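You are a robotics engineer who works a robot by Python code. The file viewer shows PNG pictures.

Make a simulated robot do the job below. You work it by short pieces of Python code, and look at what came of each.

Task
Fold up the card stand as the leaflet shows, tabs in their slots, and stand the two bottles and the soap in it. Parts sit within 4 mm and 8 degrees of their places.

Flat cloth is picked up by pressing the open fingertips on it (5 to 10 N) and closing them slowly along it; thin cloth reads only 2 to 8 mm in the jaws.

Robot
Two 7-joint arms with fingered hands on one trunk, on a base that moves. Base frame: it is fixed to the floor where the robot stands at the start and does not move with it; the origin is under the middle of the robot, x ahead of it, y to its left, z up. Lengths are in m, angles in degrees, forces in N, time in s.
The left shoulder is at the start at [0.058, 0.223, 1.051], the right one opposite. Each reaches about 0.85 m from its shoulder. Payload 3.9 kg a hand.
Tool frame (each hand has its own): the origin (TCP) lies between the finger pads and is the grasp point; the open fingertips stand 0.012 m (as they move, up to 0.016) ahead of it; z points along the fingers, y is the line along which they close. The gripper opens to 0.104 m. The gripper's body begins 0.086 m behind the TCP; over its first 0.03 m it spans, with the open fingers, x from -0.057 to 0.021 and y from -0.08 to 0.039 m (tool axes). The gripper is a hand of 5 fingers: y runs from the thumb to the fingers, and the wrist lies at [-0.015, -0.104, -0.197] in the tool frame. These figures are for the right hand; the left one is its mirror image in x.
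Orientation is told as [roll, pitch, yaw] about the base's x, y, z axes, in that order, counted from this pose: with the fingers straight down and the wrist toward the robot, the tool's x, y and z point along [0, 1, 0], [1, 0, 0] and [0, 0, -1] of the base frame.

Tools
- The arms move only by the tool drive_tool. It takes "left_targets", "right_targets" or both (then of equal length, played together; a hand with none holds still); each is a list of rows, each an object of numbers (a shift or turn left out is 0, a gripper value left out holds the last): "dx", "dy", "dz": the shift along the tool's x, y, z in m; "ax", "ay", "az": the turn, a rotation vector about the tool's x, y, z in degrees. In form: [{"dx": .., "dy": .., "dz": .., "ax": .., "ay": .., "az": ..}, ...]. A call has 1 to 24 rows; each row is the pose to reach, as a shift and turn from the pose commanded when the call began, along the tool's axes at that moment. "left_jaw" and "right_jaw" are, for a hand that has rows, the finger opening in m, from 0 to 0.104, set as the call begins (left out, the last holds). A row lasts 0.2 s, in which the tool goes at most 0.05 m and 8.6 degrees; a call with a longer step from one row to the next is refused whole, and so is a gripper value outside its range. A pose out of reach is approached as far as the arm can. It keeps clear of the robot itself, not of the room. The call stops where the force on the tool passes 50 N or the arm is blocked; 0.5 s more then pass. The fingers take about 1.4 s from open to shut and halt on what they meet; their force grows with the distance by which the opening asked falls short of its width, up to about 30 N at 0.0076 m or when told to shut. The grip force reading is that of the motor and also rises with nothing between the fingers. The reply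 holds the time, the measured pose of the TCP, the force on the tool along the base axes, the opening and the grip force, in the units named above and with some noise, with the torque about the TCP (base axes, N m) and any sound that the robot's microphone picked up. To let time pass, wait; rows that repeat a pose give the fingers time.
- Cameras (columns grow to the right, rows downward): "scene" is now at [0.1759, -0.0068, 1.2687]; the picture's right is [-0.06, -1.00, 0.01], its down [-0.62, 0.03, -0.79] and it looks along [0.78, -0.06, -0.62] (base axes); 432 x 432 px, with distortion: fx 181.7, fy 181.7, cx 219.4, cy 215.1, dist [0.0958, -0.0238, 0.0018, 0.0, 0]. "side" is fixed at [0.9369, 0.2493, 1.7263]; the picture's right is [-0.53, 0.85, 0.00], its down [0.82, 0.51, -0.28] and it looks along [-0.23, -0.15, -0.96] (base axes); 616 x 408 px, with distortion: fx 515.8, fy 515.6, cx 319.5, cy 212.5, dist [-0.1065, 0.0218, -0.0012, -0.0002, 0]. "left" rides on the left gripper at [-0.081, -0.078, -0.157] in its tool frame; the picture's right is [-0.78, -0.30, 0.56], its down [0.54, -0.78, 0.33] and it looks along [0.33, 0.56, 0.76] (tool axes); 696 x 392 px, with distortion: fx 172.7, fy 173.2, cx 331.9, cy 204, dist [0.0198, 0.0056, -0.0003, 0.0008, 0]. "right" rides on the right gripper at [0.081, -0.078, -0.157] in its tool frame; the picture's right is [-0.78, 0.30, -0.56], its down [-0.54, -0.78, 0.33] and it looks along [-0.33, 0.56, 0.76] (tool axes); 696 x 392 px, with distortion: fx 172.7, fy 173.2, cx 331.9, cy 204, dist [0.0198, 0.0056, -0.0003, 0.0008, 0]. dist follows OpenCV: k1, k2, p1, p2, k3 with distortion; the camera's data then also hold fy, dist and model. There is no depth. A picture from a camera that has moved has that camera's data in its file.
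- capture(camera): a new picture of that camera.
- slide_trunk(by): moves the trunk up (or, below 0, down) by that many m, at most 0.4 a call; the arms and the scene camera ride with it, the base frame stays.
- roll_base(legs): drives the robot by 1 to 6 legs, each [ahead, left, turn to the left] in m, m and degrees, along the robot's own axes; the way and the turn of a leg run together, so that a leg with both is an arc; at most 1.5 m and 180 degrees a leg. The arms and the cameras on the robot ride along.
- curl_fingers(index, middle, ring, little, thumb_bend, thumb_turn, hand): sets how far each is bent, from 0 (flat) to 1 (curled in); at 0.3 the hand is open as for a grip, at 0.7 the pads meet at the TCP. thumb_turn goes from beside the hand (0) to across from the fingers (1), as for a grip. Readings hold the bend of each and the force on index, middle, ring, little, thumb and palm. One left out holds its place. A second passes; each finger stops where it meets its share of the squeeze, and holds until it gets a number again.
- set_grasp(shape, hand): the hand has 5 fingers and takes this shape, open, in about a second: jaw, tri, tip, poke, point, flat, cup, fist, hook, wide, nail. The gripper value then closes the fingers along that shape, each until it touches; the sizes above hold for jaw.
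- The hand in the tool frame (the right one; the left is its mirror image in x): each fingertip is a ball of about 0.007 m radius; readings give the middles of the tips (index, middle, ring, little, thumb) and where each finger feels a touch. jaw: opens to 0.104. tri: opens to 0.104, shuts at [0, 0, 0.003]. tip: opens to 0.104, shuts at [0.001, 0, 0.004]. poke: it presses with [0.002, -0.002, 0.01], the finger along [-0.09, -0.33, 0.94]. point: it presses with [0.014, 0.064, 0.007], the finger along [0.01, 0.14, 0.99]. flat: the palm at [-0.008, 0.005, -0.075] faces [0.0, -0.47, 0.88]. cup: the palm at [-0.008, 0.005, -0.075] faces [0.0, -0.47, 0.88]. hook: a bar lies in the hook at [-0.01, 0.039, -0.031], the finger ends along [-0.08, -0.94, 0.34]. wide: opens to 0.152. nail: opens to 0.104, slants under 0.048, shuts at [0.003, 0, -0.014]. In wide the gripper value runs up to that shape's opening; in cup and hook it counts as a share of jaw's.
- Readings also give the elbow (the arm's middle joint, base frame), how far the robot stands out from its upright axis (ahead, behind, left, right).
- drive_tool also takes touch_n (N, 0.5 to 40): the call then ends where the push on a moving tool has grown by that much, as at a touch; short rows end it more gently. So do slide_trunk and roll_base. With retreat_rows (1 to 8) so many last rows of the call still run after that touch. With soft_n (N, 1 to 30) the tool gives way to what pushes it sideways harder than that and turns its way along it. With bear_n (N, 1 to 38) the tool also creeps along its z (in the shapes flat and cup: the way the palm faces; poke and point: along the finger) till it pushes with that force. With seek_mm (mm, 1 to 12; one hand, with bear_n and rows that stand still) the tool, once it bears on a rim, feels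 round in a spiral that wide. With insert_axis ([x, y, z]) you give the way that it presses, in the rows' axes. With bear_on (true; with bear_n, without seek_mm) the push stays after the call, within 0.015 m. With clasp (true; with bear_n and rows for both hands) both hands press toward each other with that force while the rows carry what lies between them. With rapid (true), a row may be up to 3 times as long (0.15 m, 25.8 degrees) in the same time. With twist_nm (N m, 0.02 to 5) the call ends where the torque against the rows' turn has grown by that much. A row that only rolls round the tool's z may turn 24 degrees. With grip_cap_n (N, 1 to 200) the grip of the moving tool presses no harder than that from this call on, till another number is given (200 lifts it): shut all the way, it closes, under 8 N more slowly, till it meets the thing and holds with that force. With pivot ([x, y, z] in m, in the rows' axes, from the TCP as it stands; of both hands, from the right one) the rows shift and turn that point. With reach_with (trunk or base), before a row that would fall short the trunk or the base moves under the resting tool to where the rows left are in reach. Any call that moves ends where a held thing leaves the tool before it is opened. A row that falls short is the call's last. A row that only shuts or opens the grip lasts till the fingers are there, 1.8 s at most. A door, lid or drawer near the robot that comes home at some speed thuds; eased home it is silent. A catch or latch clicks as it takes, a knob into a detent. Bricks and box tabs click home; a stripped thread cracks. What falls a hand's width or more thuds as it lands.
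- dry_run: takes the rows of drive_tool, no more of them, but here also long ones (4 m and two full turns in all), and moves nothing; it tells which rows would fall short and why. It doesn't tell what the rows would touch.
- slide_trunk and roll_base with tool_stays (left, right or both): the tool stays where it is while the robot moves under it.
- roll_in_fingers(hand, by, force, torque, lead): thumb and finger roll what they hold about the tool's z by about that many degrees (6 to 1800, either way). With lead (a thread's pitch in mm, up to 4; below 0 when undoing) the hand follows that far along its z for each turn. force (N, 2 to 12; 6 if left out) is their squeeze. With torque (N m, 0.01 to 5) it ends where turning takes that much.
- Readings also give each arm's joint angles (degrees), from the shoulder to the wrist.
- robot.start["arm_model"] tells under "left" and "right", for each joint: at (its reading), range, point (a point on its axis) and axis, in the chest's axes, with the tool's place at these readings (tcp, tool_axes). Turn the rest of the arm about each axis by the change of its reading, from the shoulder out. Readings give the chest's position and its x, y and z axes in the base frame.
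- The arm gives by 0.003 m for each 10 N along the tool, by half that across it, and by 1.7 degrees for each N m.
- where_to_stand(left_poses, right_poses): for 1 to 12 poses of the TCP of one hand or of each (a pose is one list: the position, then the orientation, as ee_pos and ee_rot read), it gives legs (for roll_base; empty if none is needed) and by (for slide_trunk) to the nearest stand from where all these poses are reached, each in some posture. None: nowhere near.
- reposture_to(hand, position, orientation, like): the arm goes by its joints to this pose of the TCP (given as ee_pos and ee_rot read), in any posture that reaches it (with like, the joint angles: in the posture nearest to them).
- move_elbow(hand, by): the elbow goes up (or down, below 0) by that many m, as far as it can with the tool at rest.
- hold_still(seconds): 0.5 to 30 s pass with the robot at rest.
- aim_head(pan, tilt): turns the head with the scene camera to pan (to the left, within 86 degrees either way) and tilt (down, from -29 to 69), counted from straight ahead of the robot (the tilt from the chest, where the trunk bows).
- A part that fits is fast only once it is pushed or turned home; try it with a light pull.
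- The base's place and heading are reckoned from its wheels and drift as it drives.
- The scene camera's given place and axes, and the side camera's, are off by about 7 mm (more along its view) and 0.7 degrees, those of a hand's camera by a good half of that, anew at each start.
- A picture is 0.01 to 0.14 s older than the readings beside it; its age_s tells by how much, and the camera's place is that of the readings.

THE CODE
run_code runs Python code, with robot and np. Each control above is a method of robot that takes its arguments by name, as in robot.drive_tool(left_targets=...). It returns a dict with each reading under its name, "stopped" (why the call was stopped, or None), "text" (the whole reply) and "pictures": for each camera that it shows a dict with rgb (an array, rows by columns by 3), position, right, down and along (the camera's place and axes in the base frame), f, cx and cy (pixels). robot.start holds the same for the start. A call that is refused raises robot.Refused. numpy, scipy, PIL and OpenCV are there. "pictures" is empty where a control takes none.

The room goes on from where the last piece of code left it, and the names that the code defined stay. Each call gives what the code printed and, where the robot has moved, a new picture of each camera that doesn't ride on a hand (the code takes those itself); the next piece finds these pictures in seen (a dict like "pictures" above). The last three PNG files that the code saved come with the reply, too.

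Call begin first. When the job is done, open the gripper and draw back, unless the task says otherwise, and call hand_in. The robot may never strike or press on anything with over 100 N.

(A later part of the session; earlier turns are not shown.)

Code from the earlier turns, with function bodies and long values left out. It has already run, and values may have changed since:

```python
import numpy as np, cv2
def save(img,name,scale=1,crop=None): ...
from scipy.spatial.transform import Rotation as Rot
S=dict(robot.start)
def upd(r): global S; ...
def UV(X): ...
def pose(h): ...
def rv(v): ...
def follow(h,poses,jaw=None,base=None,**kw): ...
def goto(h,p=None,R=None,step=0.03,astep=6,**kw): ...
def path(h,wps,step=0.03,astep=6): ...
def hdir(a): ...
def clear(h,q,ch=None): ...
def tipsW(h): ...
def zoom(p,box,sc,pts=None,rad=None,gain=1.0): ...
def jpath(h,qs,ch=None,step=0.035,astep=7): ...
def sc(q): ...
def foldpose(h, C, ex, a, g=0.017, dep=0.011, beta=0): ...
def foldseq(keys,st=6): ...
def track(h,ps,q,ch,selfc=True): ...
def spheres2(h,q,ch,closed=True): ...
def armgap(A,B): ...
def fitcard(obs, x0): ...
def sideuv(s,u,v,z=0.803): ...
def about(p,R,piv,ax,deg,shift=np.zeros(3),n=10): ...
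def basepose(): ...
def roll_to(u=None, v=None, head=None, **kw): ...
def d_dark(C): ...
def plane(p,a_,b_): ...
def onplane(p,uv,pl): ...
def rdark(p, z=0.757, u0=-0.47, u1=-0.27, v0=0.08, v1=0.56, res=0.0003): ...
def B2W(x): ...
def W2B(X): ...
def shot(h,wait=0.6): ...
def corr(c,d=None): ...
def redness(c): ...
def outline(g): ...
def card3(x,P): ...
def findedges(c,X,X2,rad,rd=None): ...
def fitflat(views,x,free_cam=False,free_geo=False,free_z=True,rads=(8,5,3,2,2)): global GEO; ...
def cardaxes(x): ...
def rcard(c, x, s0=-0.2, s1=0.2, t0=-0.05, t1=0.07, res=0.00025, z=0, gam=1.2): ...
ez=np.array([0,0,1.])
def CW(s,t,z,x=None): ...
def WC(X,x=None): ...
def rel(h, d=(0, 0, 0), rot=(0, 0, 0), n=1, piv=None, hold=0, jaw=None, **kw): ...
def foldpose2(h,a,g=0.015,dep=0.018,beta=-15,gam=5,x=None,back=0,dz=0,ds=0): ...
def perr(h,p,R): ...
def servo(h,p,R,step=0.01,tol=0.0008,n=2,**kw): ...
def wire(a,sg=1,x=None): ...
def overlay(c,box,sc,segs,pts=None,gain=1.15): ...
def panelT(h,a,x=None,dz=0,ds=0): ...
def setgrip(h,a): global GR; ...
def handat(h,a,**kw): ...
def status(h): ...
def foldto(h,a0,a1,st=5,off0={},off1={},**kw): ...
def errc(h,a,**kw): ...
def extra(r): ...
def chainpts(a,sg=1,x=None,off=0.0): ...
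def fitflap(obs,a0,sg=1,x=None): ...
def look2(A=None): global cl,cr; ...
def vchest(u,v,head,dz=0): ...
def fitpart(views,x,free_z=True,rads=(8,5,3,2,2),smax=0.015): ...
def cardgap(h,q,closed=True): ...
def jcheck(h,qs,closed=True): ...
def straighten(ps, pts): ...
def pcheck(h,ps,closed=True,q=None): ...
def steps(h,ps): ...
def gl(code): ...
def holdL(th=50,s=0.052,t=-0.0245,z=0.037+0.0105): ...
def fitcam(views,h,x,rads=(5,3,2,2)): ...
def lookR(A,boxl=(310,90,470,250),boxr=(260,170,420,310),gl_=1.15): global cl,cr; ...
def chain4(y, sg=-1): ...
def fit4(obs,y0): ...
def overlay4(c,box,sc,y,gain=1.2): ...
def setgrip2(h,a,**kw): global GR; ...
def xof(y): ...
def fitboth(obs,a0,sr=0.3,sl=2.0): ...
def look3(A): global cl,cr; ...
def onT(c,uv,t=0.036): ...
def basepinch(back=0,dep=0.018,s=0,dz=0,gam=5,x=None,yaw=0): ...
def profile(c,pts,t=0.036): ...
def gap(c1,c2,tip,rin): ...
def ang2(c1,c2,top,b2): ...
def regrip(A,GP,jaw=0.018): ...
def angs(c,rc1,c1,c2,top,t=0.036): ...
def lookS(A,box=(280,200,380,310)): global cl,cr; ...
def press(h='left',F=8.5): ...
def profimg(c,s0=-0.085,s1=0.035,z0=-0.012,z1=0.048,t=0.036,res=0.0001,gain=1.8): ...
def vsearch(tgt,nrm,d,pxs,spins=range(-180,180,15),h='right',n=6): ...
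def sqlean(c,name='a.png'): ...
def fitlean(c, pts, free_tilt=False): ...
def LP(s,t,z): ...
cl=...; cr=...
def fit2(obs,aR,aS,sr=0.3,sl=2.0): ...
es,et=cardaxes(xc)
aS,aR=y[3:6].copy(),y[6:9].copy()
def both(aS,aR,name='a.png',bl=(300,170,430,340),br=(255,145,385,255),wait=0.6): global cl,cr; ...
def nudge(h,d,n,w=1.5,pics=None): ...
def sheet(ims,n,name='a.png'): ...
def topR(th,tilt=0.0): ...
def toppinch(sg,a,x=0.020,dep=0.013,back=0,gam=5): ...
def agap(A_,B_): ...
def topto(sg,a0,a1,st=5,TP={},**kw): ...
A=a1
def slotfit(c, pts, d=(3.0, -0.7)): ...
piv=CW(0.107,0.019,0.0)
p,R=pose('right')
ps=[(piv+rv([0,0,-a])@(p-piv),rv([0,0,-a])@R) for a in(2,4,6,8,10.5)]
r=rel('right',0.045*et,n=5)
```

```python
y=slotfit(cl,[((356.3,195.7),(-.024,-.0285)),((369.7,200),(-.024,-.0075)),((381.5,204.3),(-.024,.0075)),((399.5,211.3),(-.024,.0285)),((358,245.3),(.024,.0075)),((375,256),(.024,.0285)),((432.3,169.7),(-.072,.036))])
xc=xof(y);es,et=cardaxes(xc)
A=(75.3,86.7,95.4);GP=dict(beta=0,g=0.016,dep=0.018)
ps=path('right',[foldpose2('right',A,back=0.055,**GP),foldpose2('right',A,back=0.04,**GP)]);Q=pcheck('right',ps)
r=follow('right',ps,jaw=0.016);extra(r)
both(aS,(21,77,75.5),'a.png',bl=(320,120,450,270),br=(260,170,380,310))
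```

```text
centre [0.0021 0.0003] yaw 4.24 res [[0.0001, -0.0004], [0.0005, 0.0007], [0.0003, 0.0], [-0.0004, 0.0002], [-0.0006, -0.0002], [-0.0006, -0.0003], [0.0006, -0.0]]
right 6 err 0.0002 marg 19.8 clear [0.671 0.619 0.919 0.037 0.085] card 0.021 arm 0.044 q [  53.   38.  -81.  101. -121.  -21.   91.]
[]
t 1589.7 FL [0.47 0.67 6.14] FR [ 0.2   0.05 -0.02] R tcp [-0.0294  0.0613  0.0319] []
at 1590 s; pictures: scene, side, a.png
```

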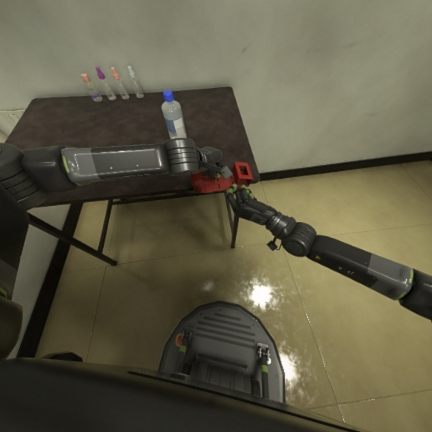

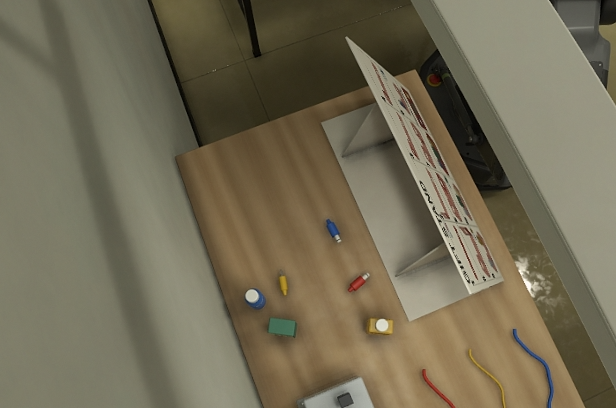

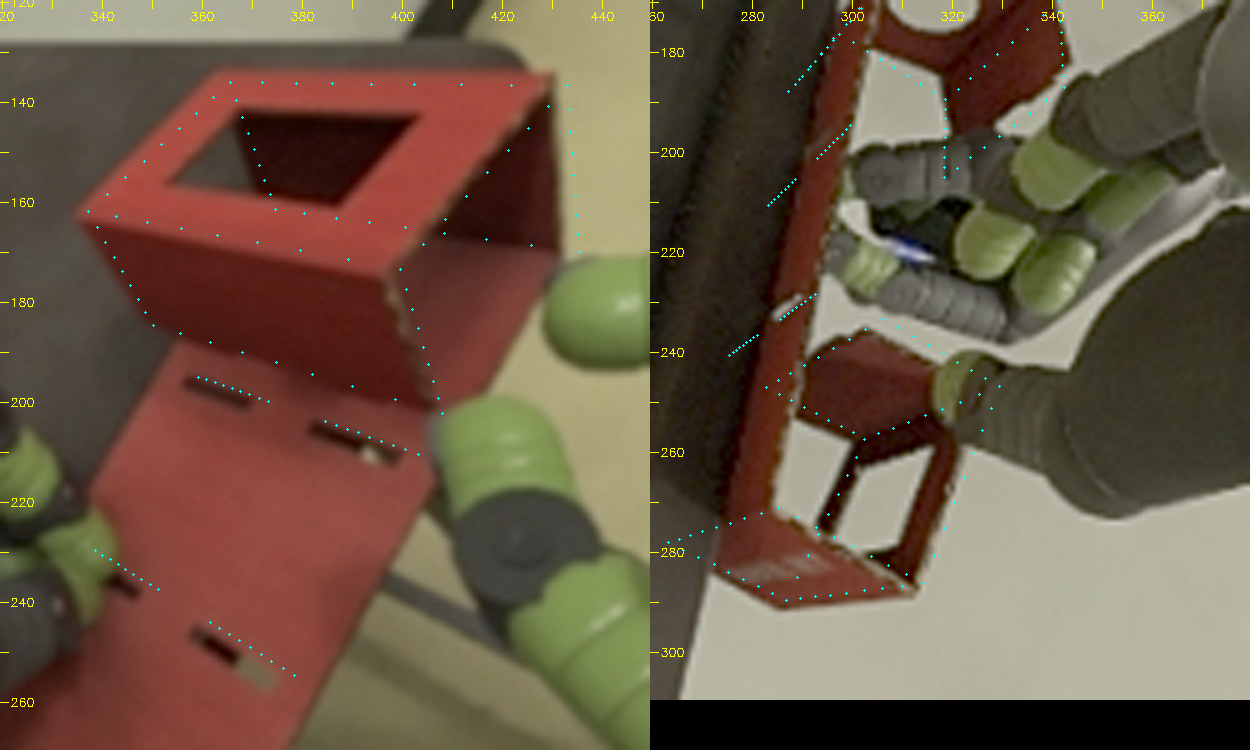

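```python
obs=[(cl,-1,(0,1),(432.3,169.7),0),(cl,-1,(1,1),(430.7,133.7),1),(cl,-1,(1,-1),(362.7,133.3),1),(cl,-1,(2,1),(396,175),1),(cl,-1,(2,-1),(334.3,162),1),(cl,-1,(3,1),(407.3,201.3),0),(cl,-1,(3,-1),(348.7,184.5),0),
(cr,-1,(0,1),(284,272),0),(cr,-1,(1,1),(313,288.5),1),(cr,-1,(1,-1),(285.7,291.3),1),(cr,-1,(3,1),(303.3,235.5),0),(cr,-1,(2,-1),(300,257),0)]
y=fit2(obs,(21,77,75),aS)
xc=xof(y);es,et=cardaxes(xc);A=tuple(y[3:6].round(1));print(A,UV(xc[:3]))
keys=[A,(90,65,92),(105,52,88),(120,44,86),(100,50,60),(88,60,30),(85,62,3)]
Q=pcheck('right',[foldpose2('right',a,**GP) for a in foldseq(keys,5)]);print(Q.min(0).round(),Q.max(0).round())
Bh=spheres2('left',S['left_joint angles'],None)
for a in keys:
    q=Q[np.argmin([np.abs(np.array(b)-a).sum() for b in foldseq(keys,5)])];print(a,agap(spheres2('right',q,None),Bh),clear('right',q)[3:])
```

```text
pose [-0.0006 -0.0008  0.0775] dz -0.0005 square [74.6 90.1 96. ] round [21. 77. 75.] px [-0.2  0.  -2.8 -0.2]
[-0.2 -0.4 -0.3  0.2  0.5  0.8  0.3 -0.5  0.1  0.8 -0.6 -0.2  0.5 -0.6  0.  -0.2  0.4  0.3  0.5  0.2 -0.3 -0.8  0.4  0.3]
(np.float64(74.6), np.float64(90.1), np.float64(96.0)) [-0.3658  0.3379  0.7587]
right 34 err 0.0002 marg 25.5 clear [ 0.684  0.628  0.945 -0.009  0.103] card 0.004 arm 0.024 q [  38.    5.  -69.   76. -100.  -76.  146.]
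[  38.    5.  -84.   75. -122.  -76.   95.] [  60.   34.  -69.   93. -100.  -20.  146.]
(np.float64(74.6), np.float64(90.1), np.float64(96.0)) (np.float64(0.044), np.int64(7), np.int64(5), [0.0, 0.054, 0.028], np.float64(0.014), [0.048, 0.001, 0.043], np.float64(0.015)) [0.0143 0.2182]
(90, 65, 92) (np.float64(0.036), np.int64(7), np.int64(5), [0.01, 0.054, 0.045], np.float64(0.014), [0.048, 0.001, 0.043], np.float64(0.015)) [0.0106 0.2091]
(105, 52, 88) (np.float64(0.031), np.int64(7), np.int64(5), [0.021, 0.054, 0.044], np.float64(0.014), [0.048, 0.001, 0.043], np.float64(0.015)) [0.0062 0.2034]
(120, 44, 86) (np.float64(0.028), np.int64(0), np.int64(0), [0.004, 0.018, 0.022], np.float64(0.009), [0.024, -0.021, 0.009], np.float64(0.009)) [0.0013 0.2013]
(100, 50, 60) (np.float64(0.025), np.int64(7), np.int64(6), [0.013, 0.054, 0.074], np.float64(0.014), [0.056, 0.012, 0.087], np.float64(0.022)) [-0.008   0.1716]
(88, 60, 30) (np.float64(0.037), np.int64(0), np.int64(6), [-0.009, 0.018, 0.065], np.float64(0.009), [0.056, 0.012, 0.087], np.float64(0.022)) [-0.0054  0.1356]
(85, 62, 3) (np.float64(0.037), np.int64(0), np.int64(9), [-0.016, 0.018, 0.076], np.float64(0.009), [0.018, -0.033, 0.1], np.float64(0.02)) [0.0106 0.1028]
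at 1590 s; pictures: none, as the robot has not moved
```

```python
def regrip(A,GP,jaw=0.016,cap_=12):
    r=goto('right',*foldpose2('right',A,back=0.035,**GP),step=0.012,jaw=jaw)
    r=goto('right',*foldpose2('right',A,**GP),step=0.006,touch_n=3.5)
    if r['stopped']:print('touched; stop here');return False
    servo('right',*foldpose2('right',A,**GP),step=0.004)
    r=rel('right',(0,0,0),n=1,hold=2,jaw=0.0,grip_cap_n=cap_);extra(r)
    upd(robot.hold_still(seconds=0.5));setgrip('right',A)
    o_,Rp=panelT('right',A);print(((tipsW('right')[[0,1,4]]-o_)@Rp).round(4).tolist());return True
def run(keys,st=4,lim=5.5):
    global A
    for a0,a1 in zip(keys[:-1],keys[1:]):
        sq=foldseq([a0,a1],st);n=len(sq)-1;p,R=pose('right');pa,Ra=handat('right',a0);ep=p-pa;er=Rot.from_matrix(R@Ra.T).as_rotvec();ps=[]
        for k in range(1,n+1):
            w=1-k/n;pk,Rk=handat('right',sq[k]);ps.append((pk+ep*w,Rot.from_rotvec(er*w).as_matrix()@Rk))
        r=follow('right',ps,base=(p,R));hd=[l for l in r['text'].split('\n') if 'heard' in l or 'stopped' in l]
        r2=upd(robot.hold_still(seconds=1.0));hd+=[l for l in r2['text'].split('\n') if 'heard' in l];A=a1
        print(a1,'err',errc('right',a1)[0],'FR',WC(xc[:3]+np.array(S['right_mean force'])).round(1),'FL',WC(xc[:3]+np.array(S['left_mean force'])).round(1),np.round(S['right_joint angles']),hd)
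        if r['stopped'] or np.linalg.norm(S['right_mean force'])>lim:print('limit');return False
    return True
press(F=8)
if regrip(A,GP):
    run([A,(80,75,94),(86,68,92),(92,62,91),(98,57,90),(105,52,88)])
both(A,(21,77,75.5),'a.png',bl=(320,120,450,270),br=(260,190,390,320))
```

```text
press left [1.6 0.4 7.5] [ 0.0318 -0.0223  0.0106]
servo right [0.0015 0.1111]
[]
grip [ 0.0168 -0.0204 -0.001 ]
[[0.0255, -0.0168, -0.0075], [0.0078, -0.0186, -0.0079], [0.0174, -0.0169, 0.0044]]
(80, 75, 94) err [ 0.0005 -0.0005  0.001 ] FR [-0.4 -0.6 -0.5] FL [0.9 0.8 7.8] [  57.   32.  -83.   91. -122.  -28.  102.] []
(86, 68, 92) err [-0.0012 -0.0001 -0.0018] FR [-0.4 -1.6 -0.5] FL [1.  1.3 7.9] [  56.   31.  -83.   90. -122.  -31.  102.] []
(92, 62, 91) err [0.001  0.0013 0.0012] FR [-0.7 -0.5 -0.9] FL [0.6 1.2 7.9] [  56.   30.  -83.   90. -122.  -31.  103.] []
(98, 57, 90) err [-0.0014 -0.0012  0.0002] FR [-0.5  1.1 -0.3] FL [0.7 0.5 7.7] [  56.   30.  -82.   90. -121.  -31.  102.] []
(105, 52, 88) err [0.0019 0.0004 0.0001] FR [-1.  -1.9 -0.7] FL [0.4 1.2 8.2] [  55.   29.  -83.   90. -121.  -31.  101.] []
t 1610.8 FL [0.71 0.92 7.57] FR [-1.19 -1.7  -0.81] R tcp [-0.0088  0.0209  0.0376] []
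at 1611 s; pictures: scene, side, a.png
```

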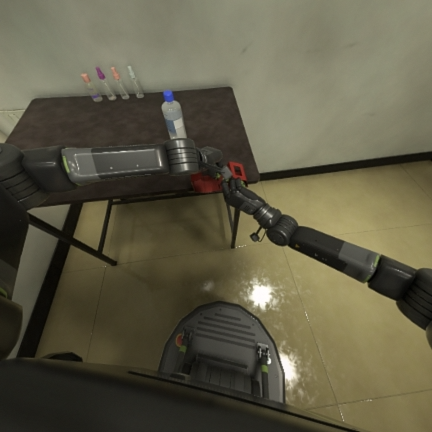

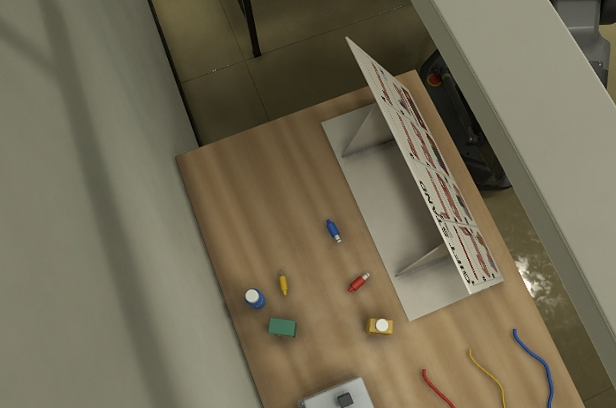

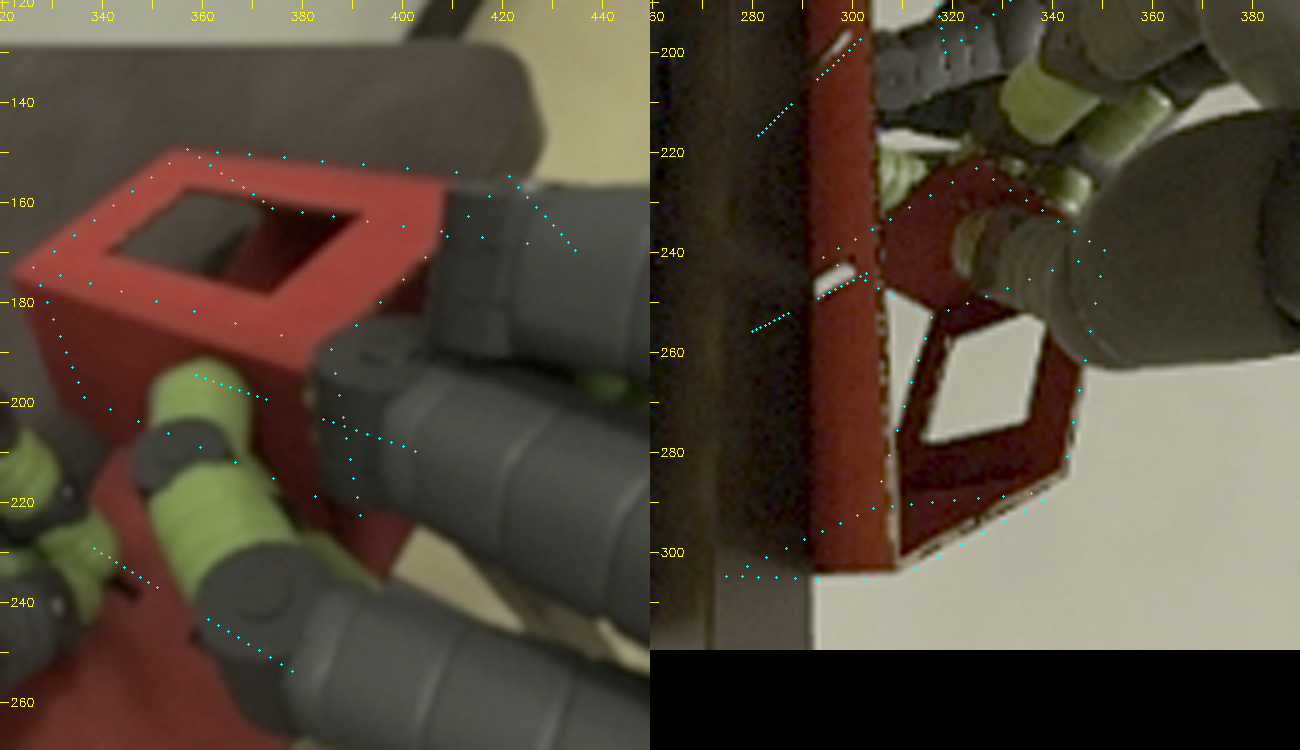

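```python
run([A,(113,48,87),(121,43,86)],st=3)
both(A,(21,77,75.5),'a.png',bl=(310,120,450,270),br=(260,180,390,320))
save(profimg(cr,-0.085,0.035,-0.012,0.06,res=0.000125,gain=2),'b.png')
```

```text
(113, 48, 87) err [-0.0002  0.0001 -0.001 ] FR [-0.8 -0.3 -0.6] FL [0.7 1.  7.6] [  55.   29.  -83.   90. -122.  -29.  100.] []
(121, 43, 86) err [-0.001   0.0007  0.0012] FR [-1.7 -0.5 -0.7] FL [0.6 0.9 7.7] [  55.   28.  -82.   90. -122.  -28.   97.] []
t 1615.3 FL [0.81 0.86 7.74] FR [-1.27 -0.83 -1.06] R tcp [-0.0018  0.0211  0.0286] []
at 1615 s; pictures: scene, side, a.png, b.png
```

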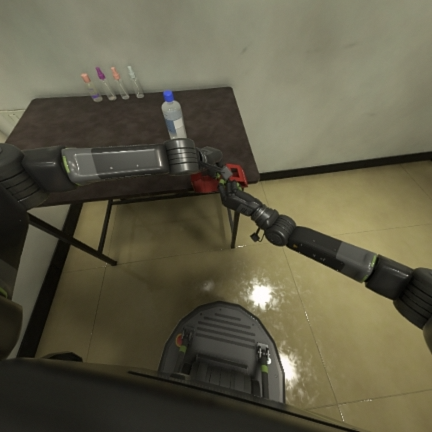

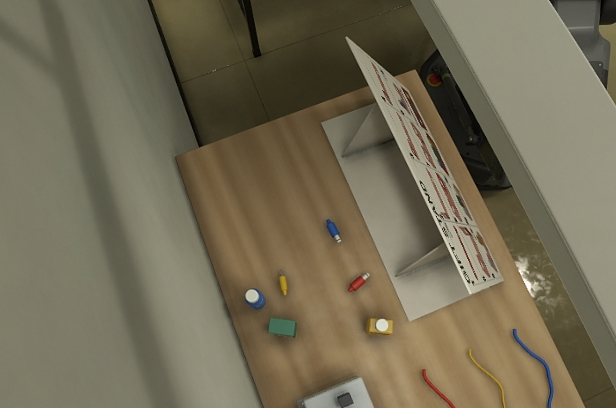

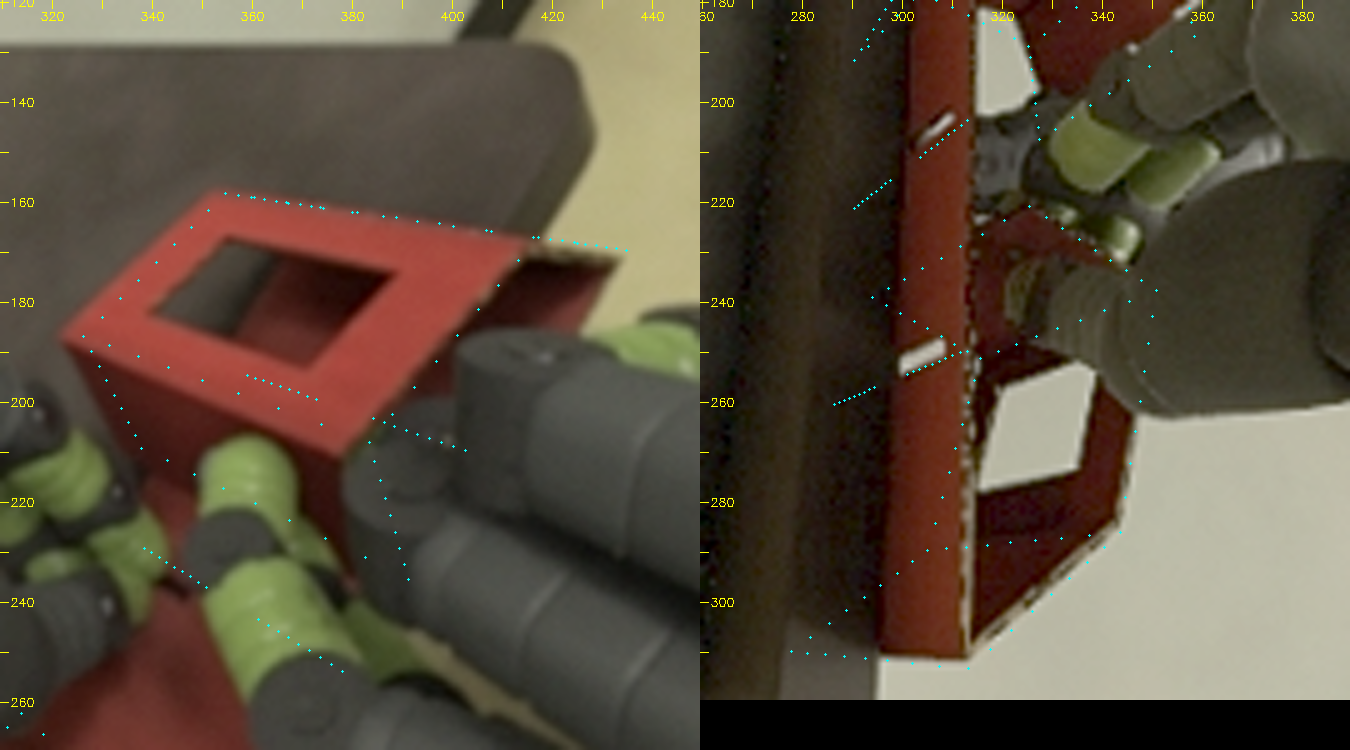

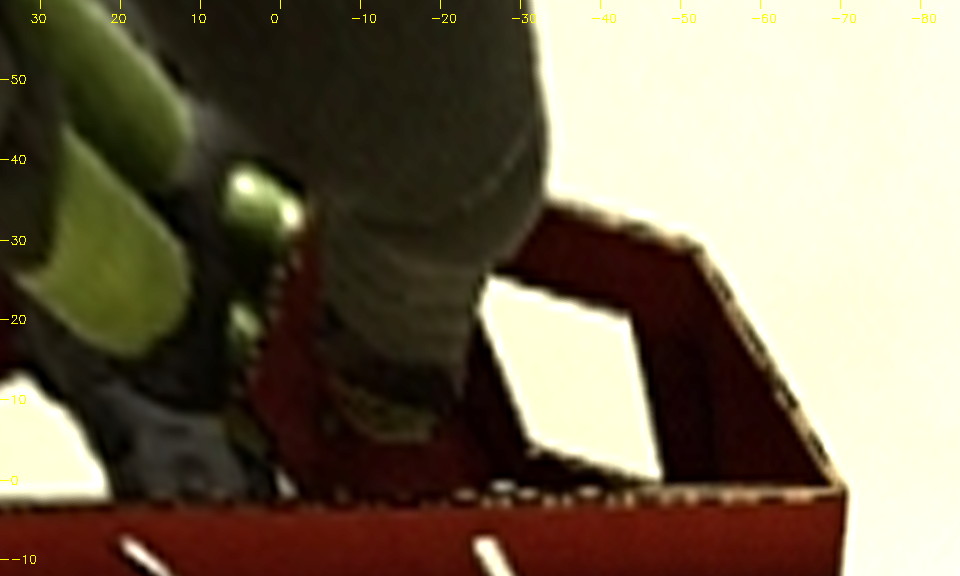

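```python
ok=run([A,(104,48,84),(93,54,70),(92,58,45),(92,62,20),(92,66,0)],st=5)
both(A,(21,77,75.5),'a.png',bl=(300,100,450,270),br=(260,180,400,330))
```

```text
(104, 48, 84) err [ 0.0007 -0.0003 -0.0013] FR [-0.6  0.5 -0.2] FL [0.4 0.7 7.7] [  54.   27.  -82.   88. -120.  -38.  106.] []
(93, 54, 70) err [ 0.0002 -0.0006  0.0007] FR [-0.2 -1.   0.3] FL [0.3 0.7 7.8] [  51.   24.  -81.   83. -118.  -51.  117.] []
(92, 58, 45) err [-0.0002  0.0003  0.0003] FR [-0.3 -1.2  0.2] FL [0.1 0.8 7.7] [  46.   17.  -78.   78. -114.  -62.  127.] []
(92, 62, 20) err [-0.0001 -0.0004 -0.0005] FR [-1.8 -0.3 -0.4] FL [0.5 0.4 7.7] [  42.   10.  -74.   75. -109.  -70.  137.] []
(92, 66, 0) err [0.     0.     0.0001] FR [-1.6 -0.3 -0.4] FL [0.2 0.6 7.6] [  39.    5.  -71.   74. -104.  -75.  144.] []
t 1627.4 FL [0.66 0.52 7.89] FR [-1.47 -0.52 -0.31] R tcp [-0.0111  0.0205  0.06  ] []
at 1627 s; pictures: scene, side, a.png
```

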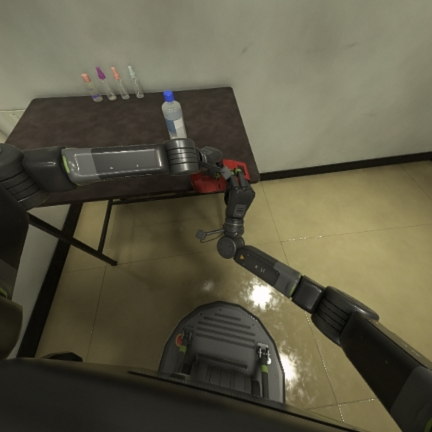

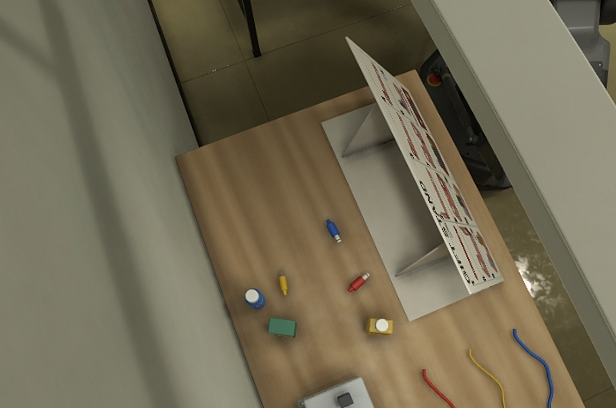

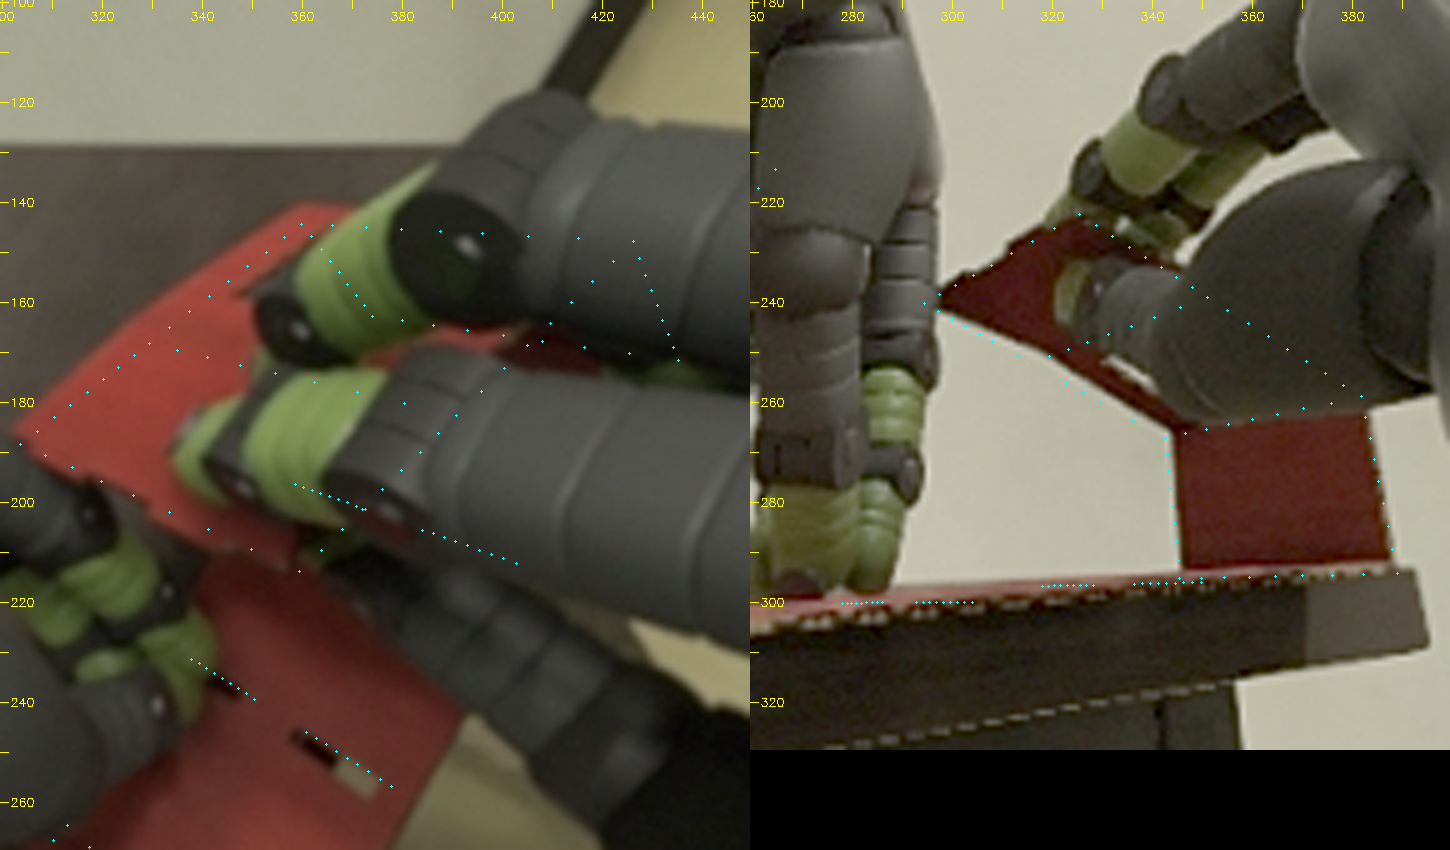

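```python
ok=run([A,(89,85,-2),(89,68,12)],st=5)
r=rel('right',(0,0,0),n=1,hold=3,jaw=0.016);r=rel('right',0.04*et,n=4);extra(r)
A=(89,62,20);both(A,(21,77,75.5),'a.png',bl=(290,100,450,270),br=(240,190,400,330))
```

```text
(89, 85, -2) err [-0.0012  0.0001  0.001 ] FR [-2.7  0.3  1.6] FL [1.1 0.1 7.7] [  41.    8.  -75.   71. -110.  -73.  140.] []
(89, 68, 12) err [ 0.0011  0.0002 -0.0012] FR [-0.4  1.5 -0.2] FL [ 0.2 -0.4  7.6] [  41.    8.  -74.   74. -108.  -72.  140.] []
[]
t 1635.7 FL [ 0.25 -0.21  7.54] FR [0.04 0.25 0.24] R tcp [-0.0118  0.0604  0.0563] []
at 1636 s; pictures: scene, side, a.png
```

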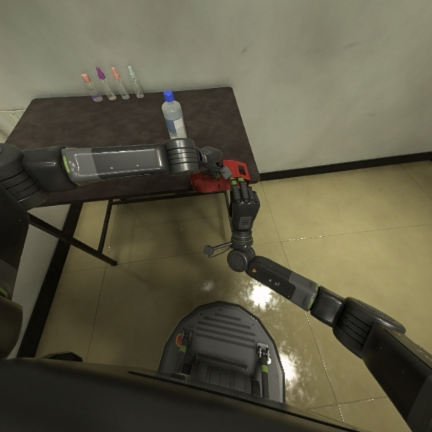

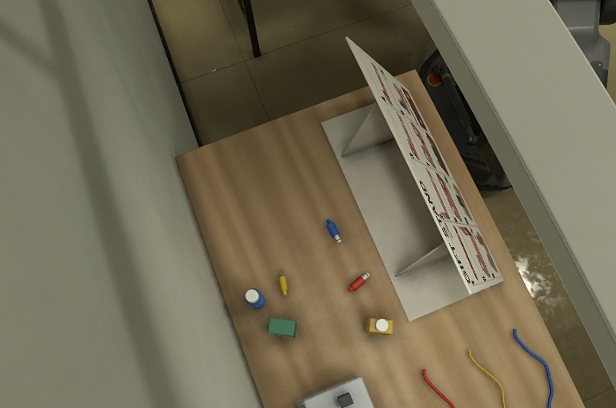

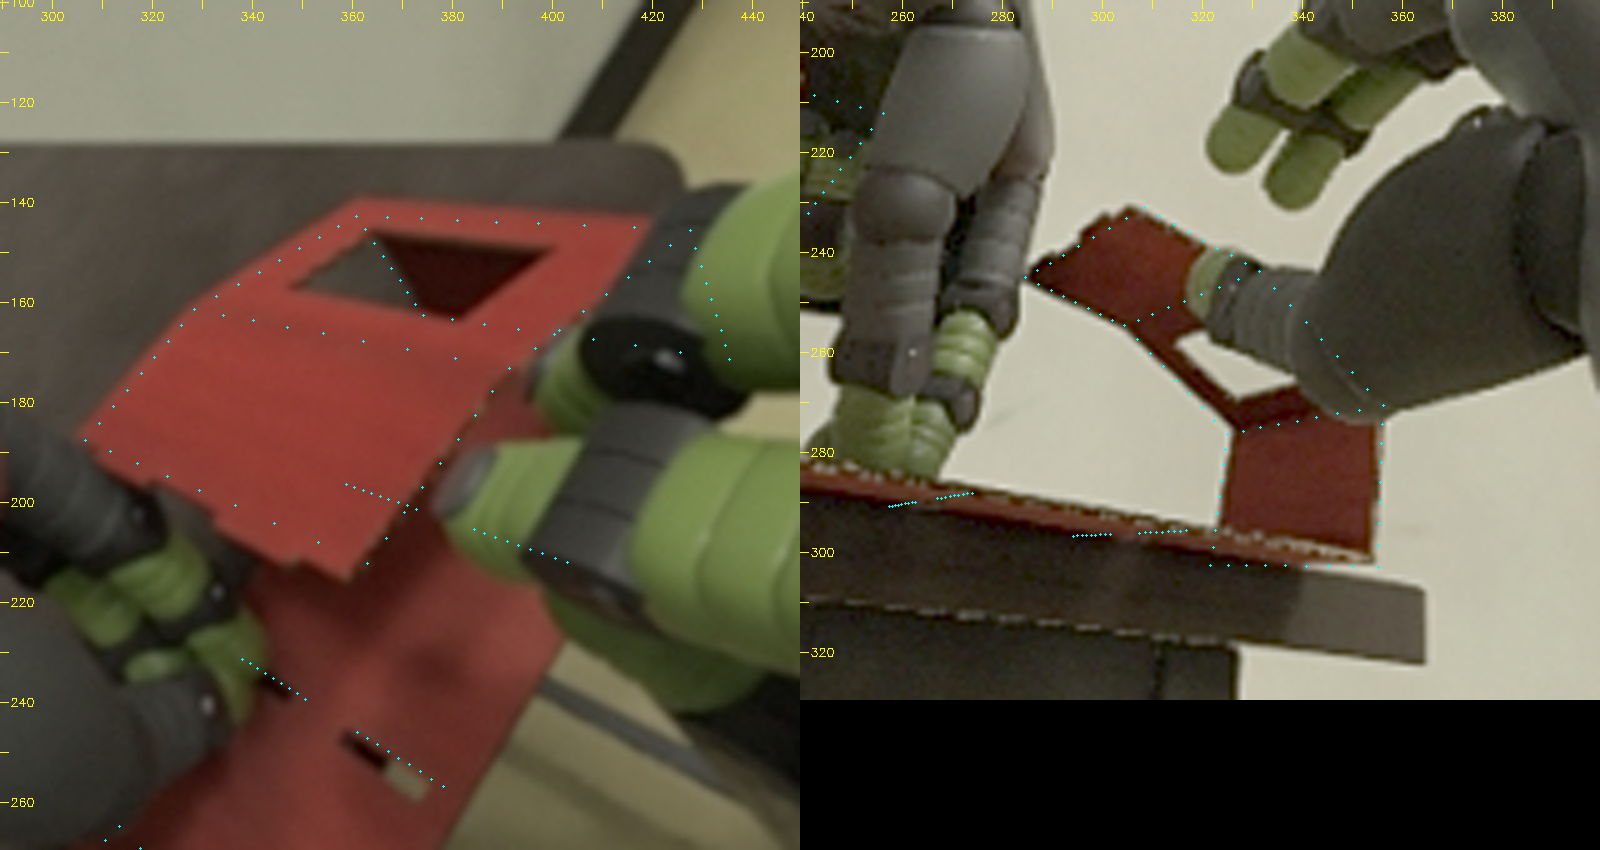

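```python
p,R=pose('left');pt,Rt=holdL(75,0.039,-0.024,WC(p)[2]-0.0012)
r=goto('left',pt,Rt,step=0.002,astep=3);extra(r);press(F=8)
print([WC(p_).round(4) for p_ in tipsW('left')[[0,1,4]]])
TP=dict(dep=0.0125,x=0.027)
keys=[(89,62),(86,90),(85,110),(85,121)]
ps=path('right',[toppinch(-1,keys[0],back=0.035,**TP)])+[toppinch(-1,a,**TP) for a in foldseq(keys,5)];Q=pcheck('right',ps);print(Q.min(0).round(),Q.max(0).round());print(Q[[0,1,2,3,-1]].round())
```

```text
[]
press left [-1.2  2.5 10.4] [ 0.0374 -0.0236  0.0111]
[array([ 0.0275, -0.0263,  0.0084]), array([ 0.0457, -0.0283,  0.0083]), array([ 0.0373, -0.0207,  0.0087])]
right 18 err 0.0001 marg 21.0 clear [ 0.669  0.611  0.96  -0.005  0.113] card 0.006 arm 0.038 q [  48.   22.  -81.   74. -120.  -62.  130.]
[  34.    8.  -81.   72. -120.  -78.  130.] [  48.   22.  -70.   82. -101.  -62.  151.]
[[  36.   12.  -73.   81. -107.  -75.  139.]
 [  36.   12.  -73.   81. -106.  -76.  142.]
 [  35.   12.  -71.   81. -104.  -77.  145.]
 [  34.   12.  -70.   82. -102.  -78.  148.]
 [  48.   22.  -81.   74. -120.  -62.  130.]]
at 1638 s; pictures: scene, side
```

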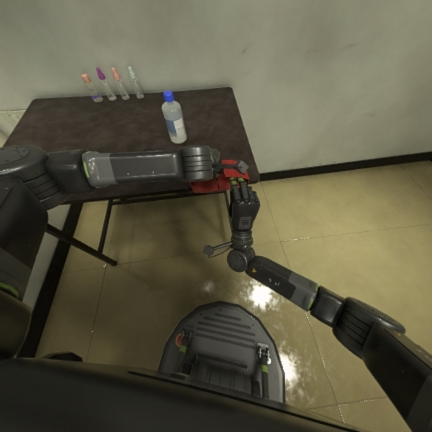

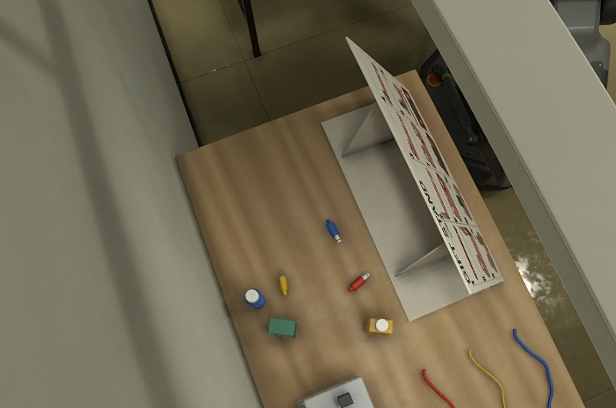

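```python
TP=dict(dep=0.0125,x=0.023)
r=goto('right',*toppinch(-1,(89,62),back=0.035,**TP),step=0.012);extra(r)
both((89,62,20),(21,77,75.5),'a.png',bl=(310,100,470,290),br=(240,190,400,340))
```

```text
[]
t 1639.7 FL [-2.43  1.1  10.57] FR [0.08 0.27 0.  ] R tcp [-0.0529  0.0626  0.0462] []
at 1640 s; pictures: scene, side, a.png
```

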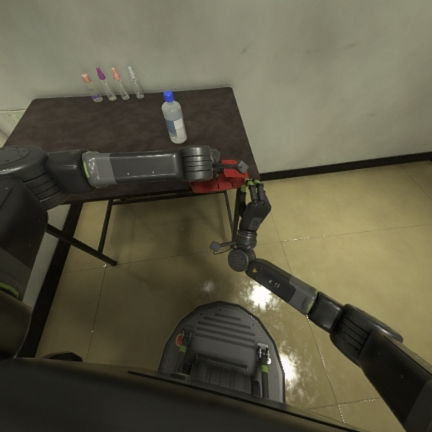

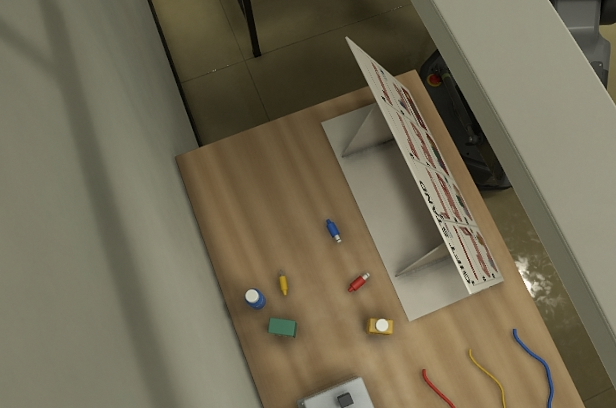

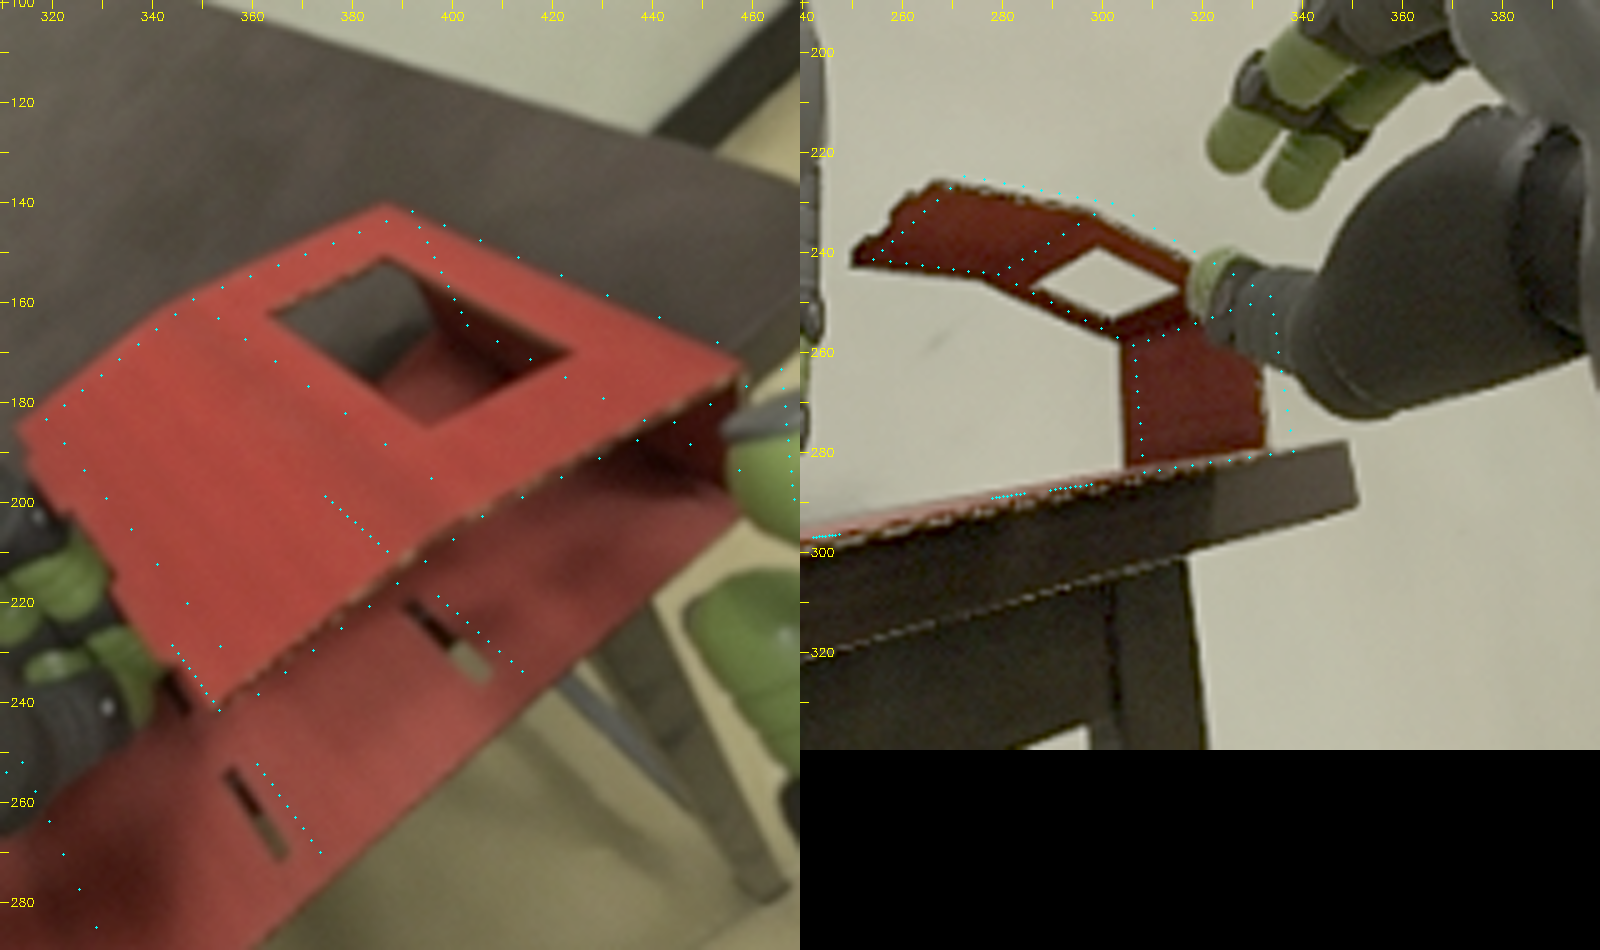

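```python
obs=[(cl,-1,(1,1),(458,172),1),(cl,-1,(1,-1),(387,139.7),1),(cl,-1,(3,1),(352.3,241.3),1),(cl,-1,(3,-1),(312.3,185),1),(cl,-1,(2,1),(400.5,204.5),1),(cl,-1,(2,-1),(341,161.5),1),
(cr,-1,(0,1),(332.7,280),0),(cr,-1,(1,-1),(303.5,258),0),(cr,-1,(2,1),(298.3,231),1),(cr,-1,(3,1),(266.5,225.7),0),(cr,-1,(2,-1),(276.5,245.7),0),(cr,-1,(3,-1),(252,243),0)]
y=fit2(obs,(21,77,75),(89,62,20))
xc=xof(y);es,et=cardaxes(xc);A=tuple(float(v) for v in y[3:5].round(1));print(A,UV(xc[:3]))
r=goto('right',*toppinch(-1,A,back=0.03,**TP),step=0.01)
r=goto('right',*toppinch(-1,A,**TP),step=0.006,touch_n=3.5);extra(r)
assert not r['stopped']
servo('right',*toppinch(-1,A,**TP),step=0.004)
r=rel('right',(0,0,0),n=1,hold=2,jaw=0.0,grip_cap_n=12);extra(r)
keys=[A,(87,80),(86,97),(86,108)]
for a0,a1 in zip(keys[:-1],keys[1:]):
    r=topto(-1,a0,a1,5,TP)
    if r['stopped'] or np.linalg.norm(S['right_mean force'])>5:break
A=a1;both((*A,18),(21,77,75.5),'a.png',bl=(310,100,470,290),br=(250,190,400,320))
```

```text
pose [ 0.0073 -0.0005  0.2082] dz 0.0012 square [82.5 71.5 16.7] round [21. 77. 75.] px [-0.   0.1 -2.6 -1.8]
[ 1.2  0.1 -0.6  0.7  1.1 -0.8  0.4 -0.1 -2.8  0.8  1.1 -0.5  0.  -0.3  0.5  0.4  0.2 -0.3  1.6  0.1 -0.6 -0.  -1.6 -0.6]
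(82.5, 71.5) [-0.3664  0.3306  0.7587]
[]
servo right [0.0007 0.2925]
[]
(87, 80) err [-0.0005  0.001  -0.001 ] FR [-1.9 -1.1  0.7] FL [-1.2  1.  10.4] [  40.   11.  -73.   72. -108.  -74.  145.] []
(86, 97) err [ 0.0011 -0.001  -0.0005] FR [-0.2  0.8 -0.3] FL [-1.6  0.9 10.4] [  43.   16.  -76.   73. -113.  -70.  139.] []
(86, 108) err [0.0003 0.0017 0.0003] FR [ 0.3 -1.2  0.3] FL [-1.7  0.8 10.5] [  45.   19.  -78.   74. -117.  -66.  134.] []
t 1653.0 FL [-1.49  0.52 10.12] FR [ 0.57 -0.86  0.2 ] R tcp [-0.0519  0.0282  0.029 ] []
at 1653 s; pictures: scene, side, a.png
```

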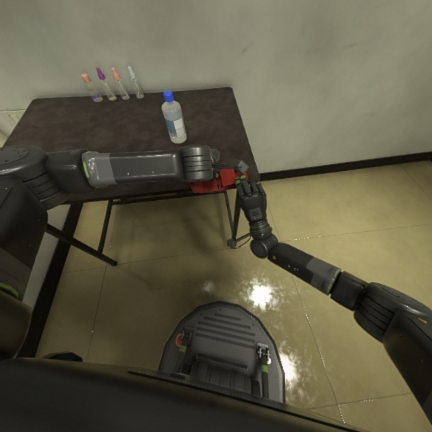

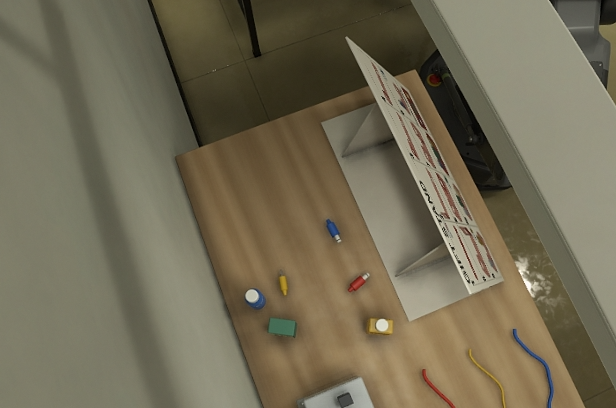

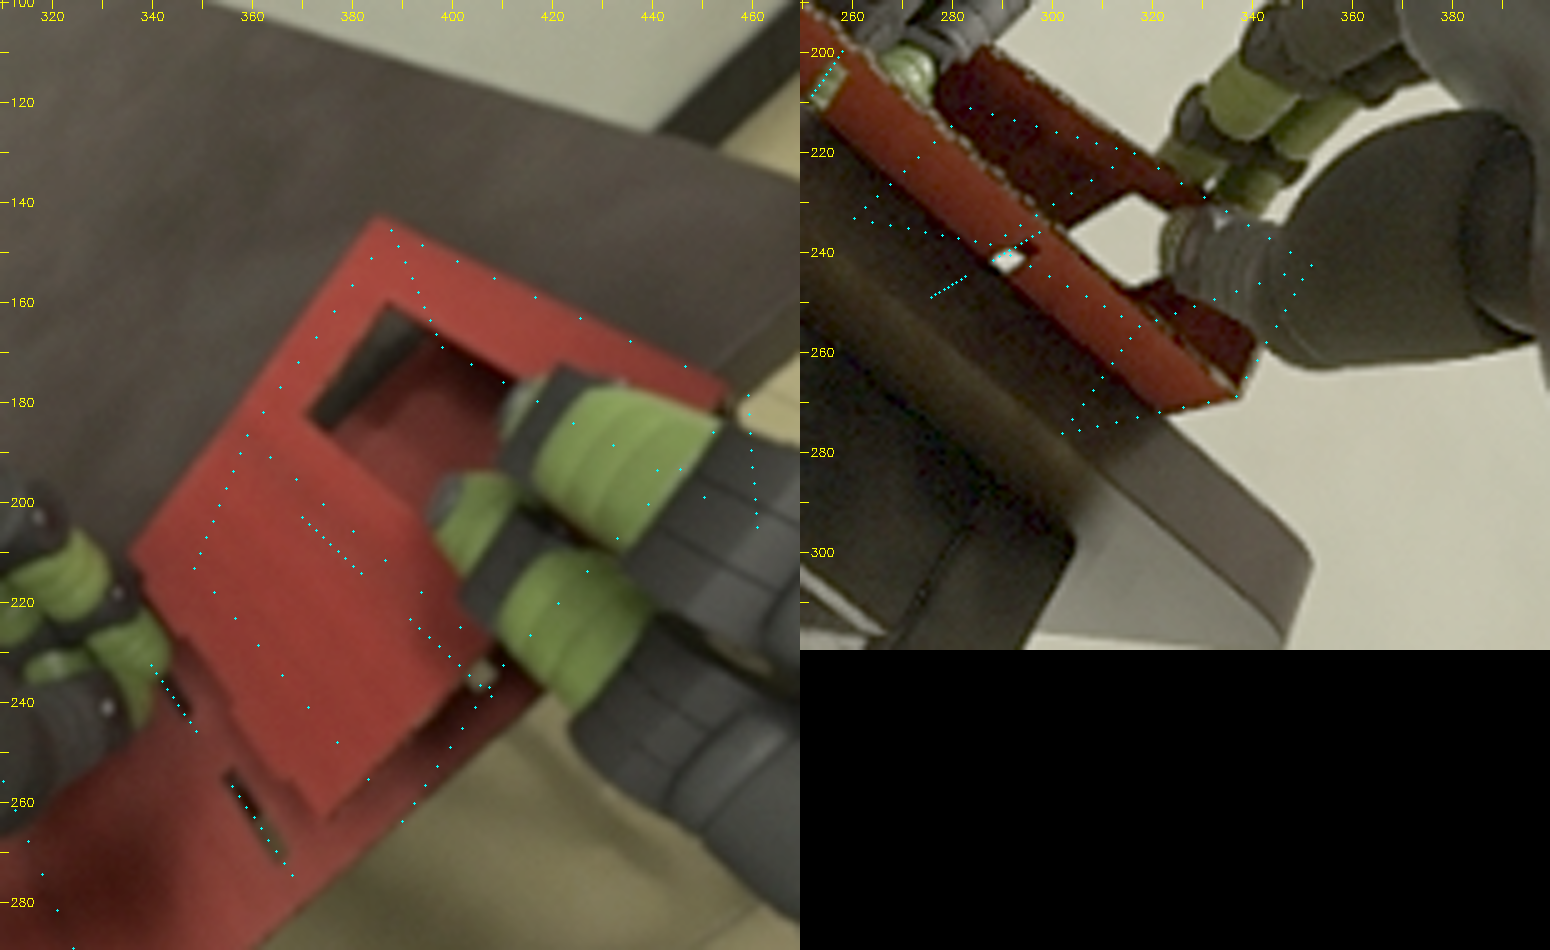

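```python
for a1 in[(85,116),(85,123)]:
    r=topto(-1,A,a1,3,TP);A=a1
    if r['stopped'] or np.linalg.norm(S['right_mean force'])>5:break
both((*A,0),(21,77,75.5),'a.png',bl=(310,100,470,290),br=(250,190,400,320))
save(profimg(cr,-0.09,0.035,-0.012,0.05,res=0.000125,gain=2),'b.png')
```

```text
(85, 116) err [ 0.0006 -0.0021  0.0004] FR [0.6 1.2 0.2] FL [-1.8 -0.1 10.6] [  46.   21.  -80.   74. -118.  -63.  131.] []
(85, 123) err [-0.0009  0.0008  0.001 ] FR [ 0.6 -2.6  1. ] FL [-1.4  0.7 10.8] [  48.   23.  -81.   76. -120.  -60.  128.] []
t 1658.5 FL [-1.4   0.14 10.73] FR [ 0.48 -2.15  1.11] R tcp [-0.0558  0.0273  0.0245] []
at 1659 s; pictures: scene, side, a.png, b.png
```

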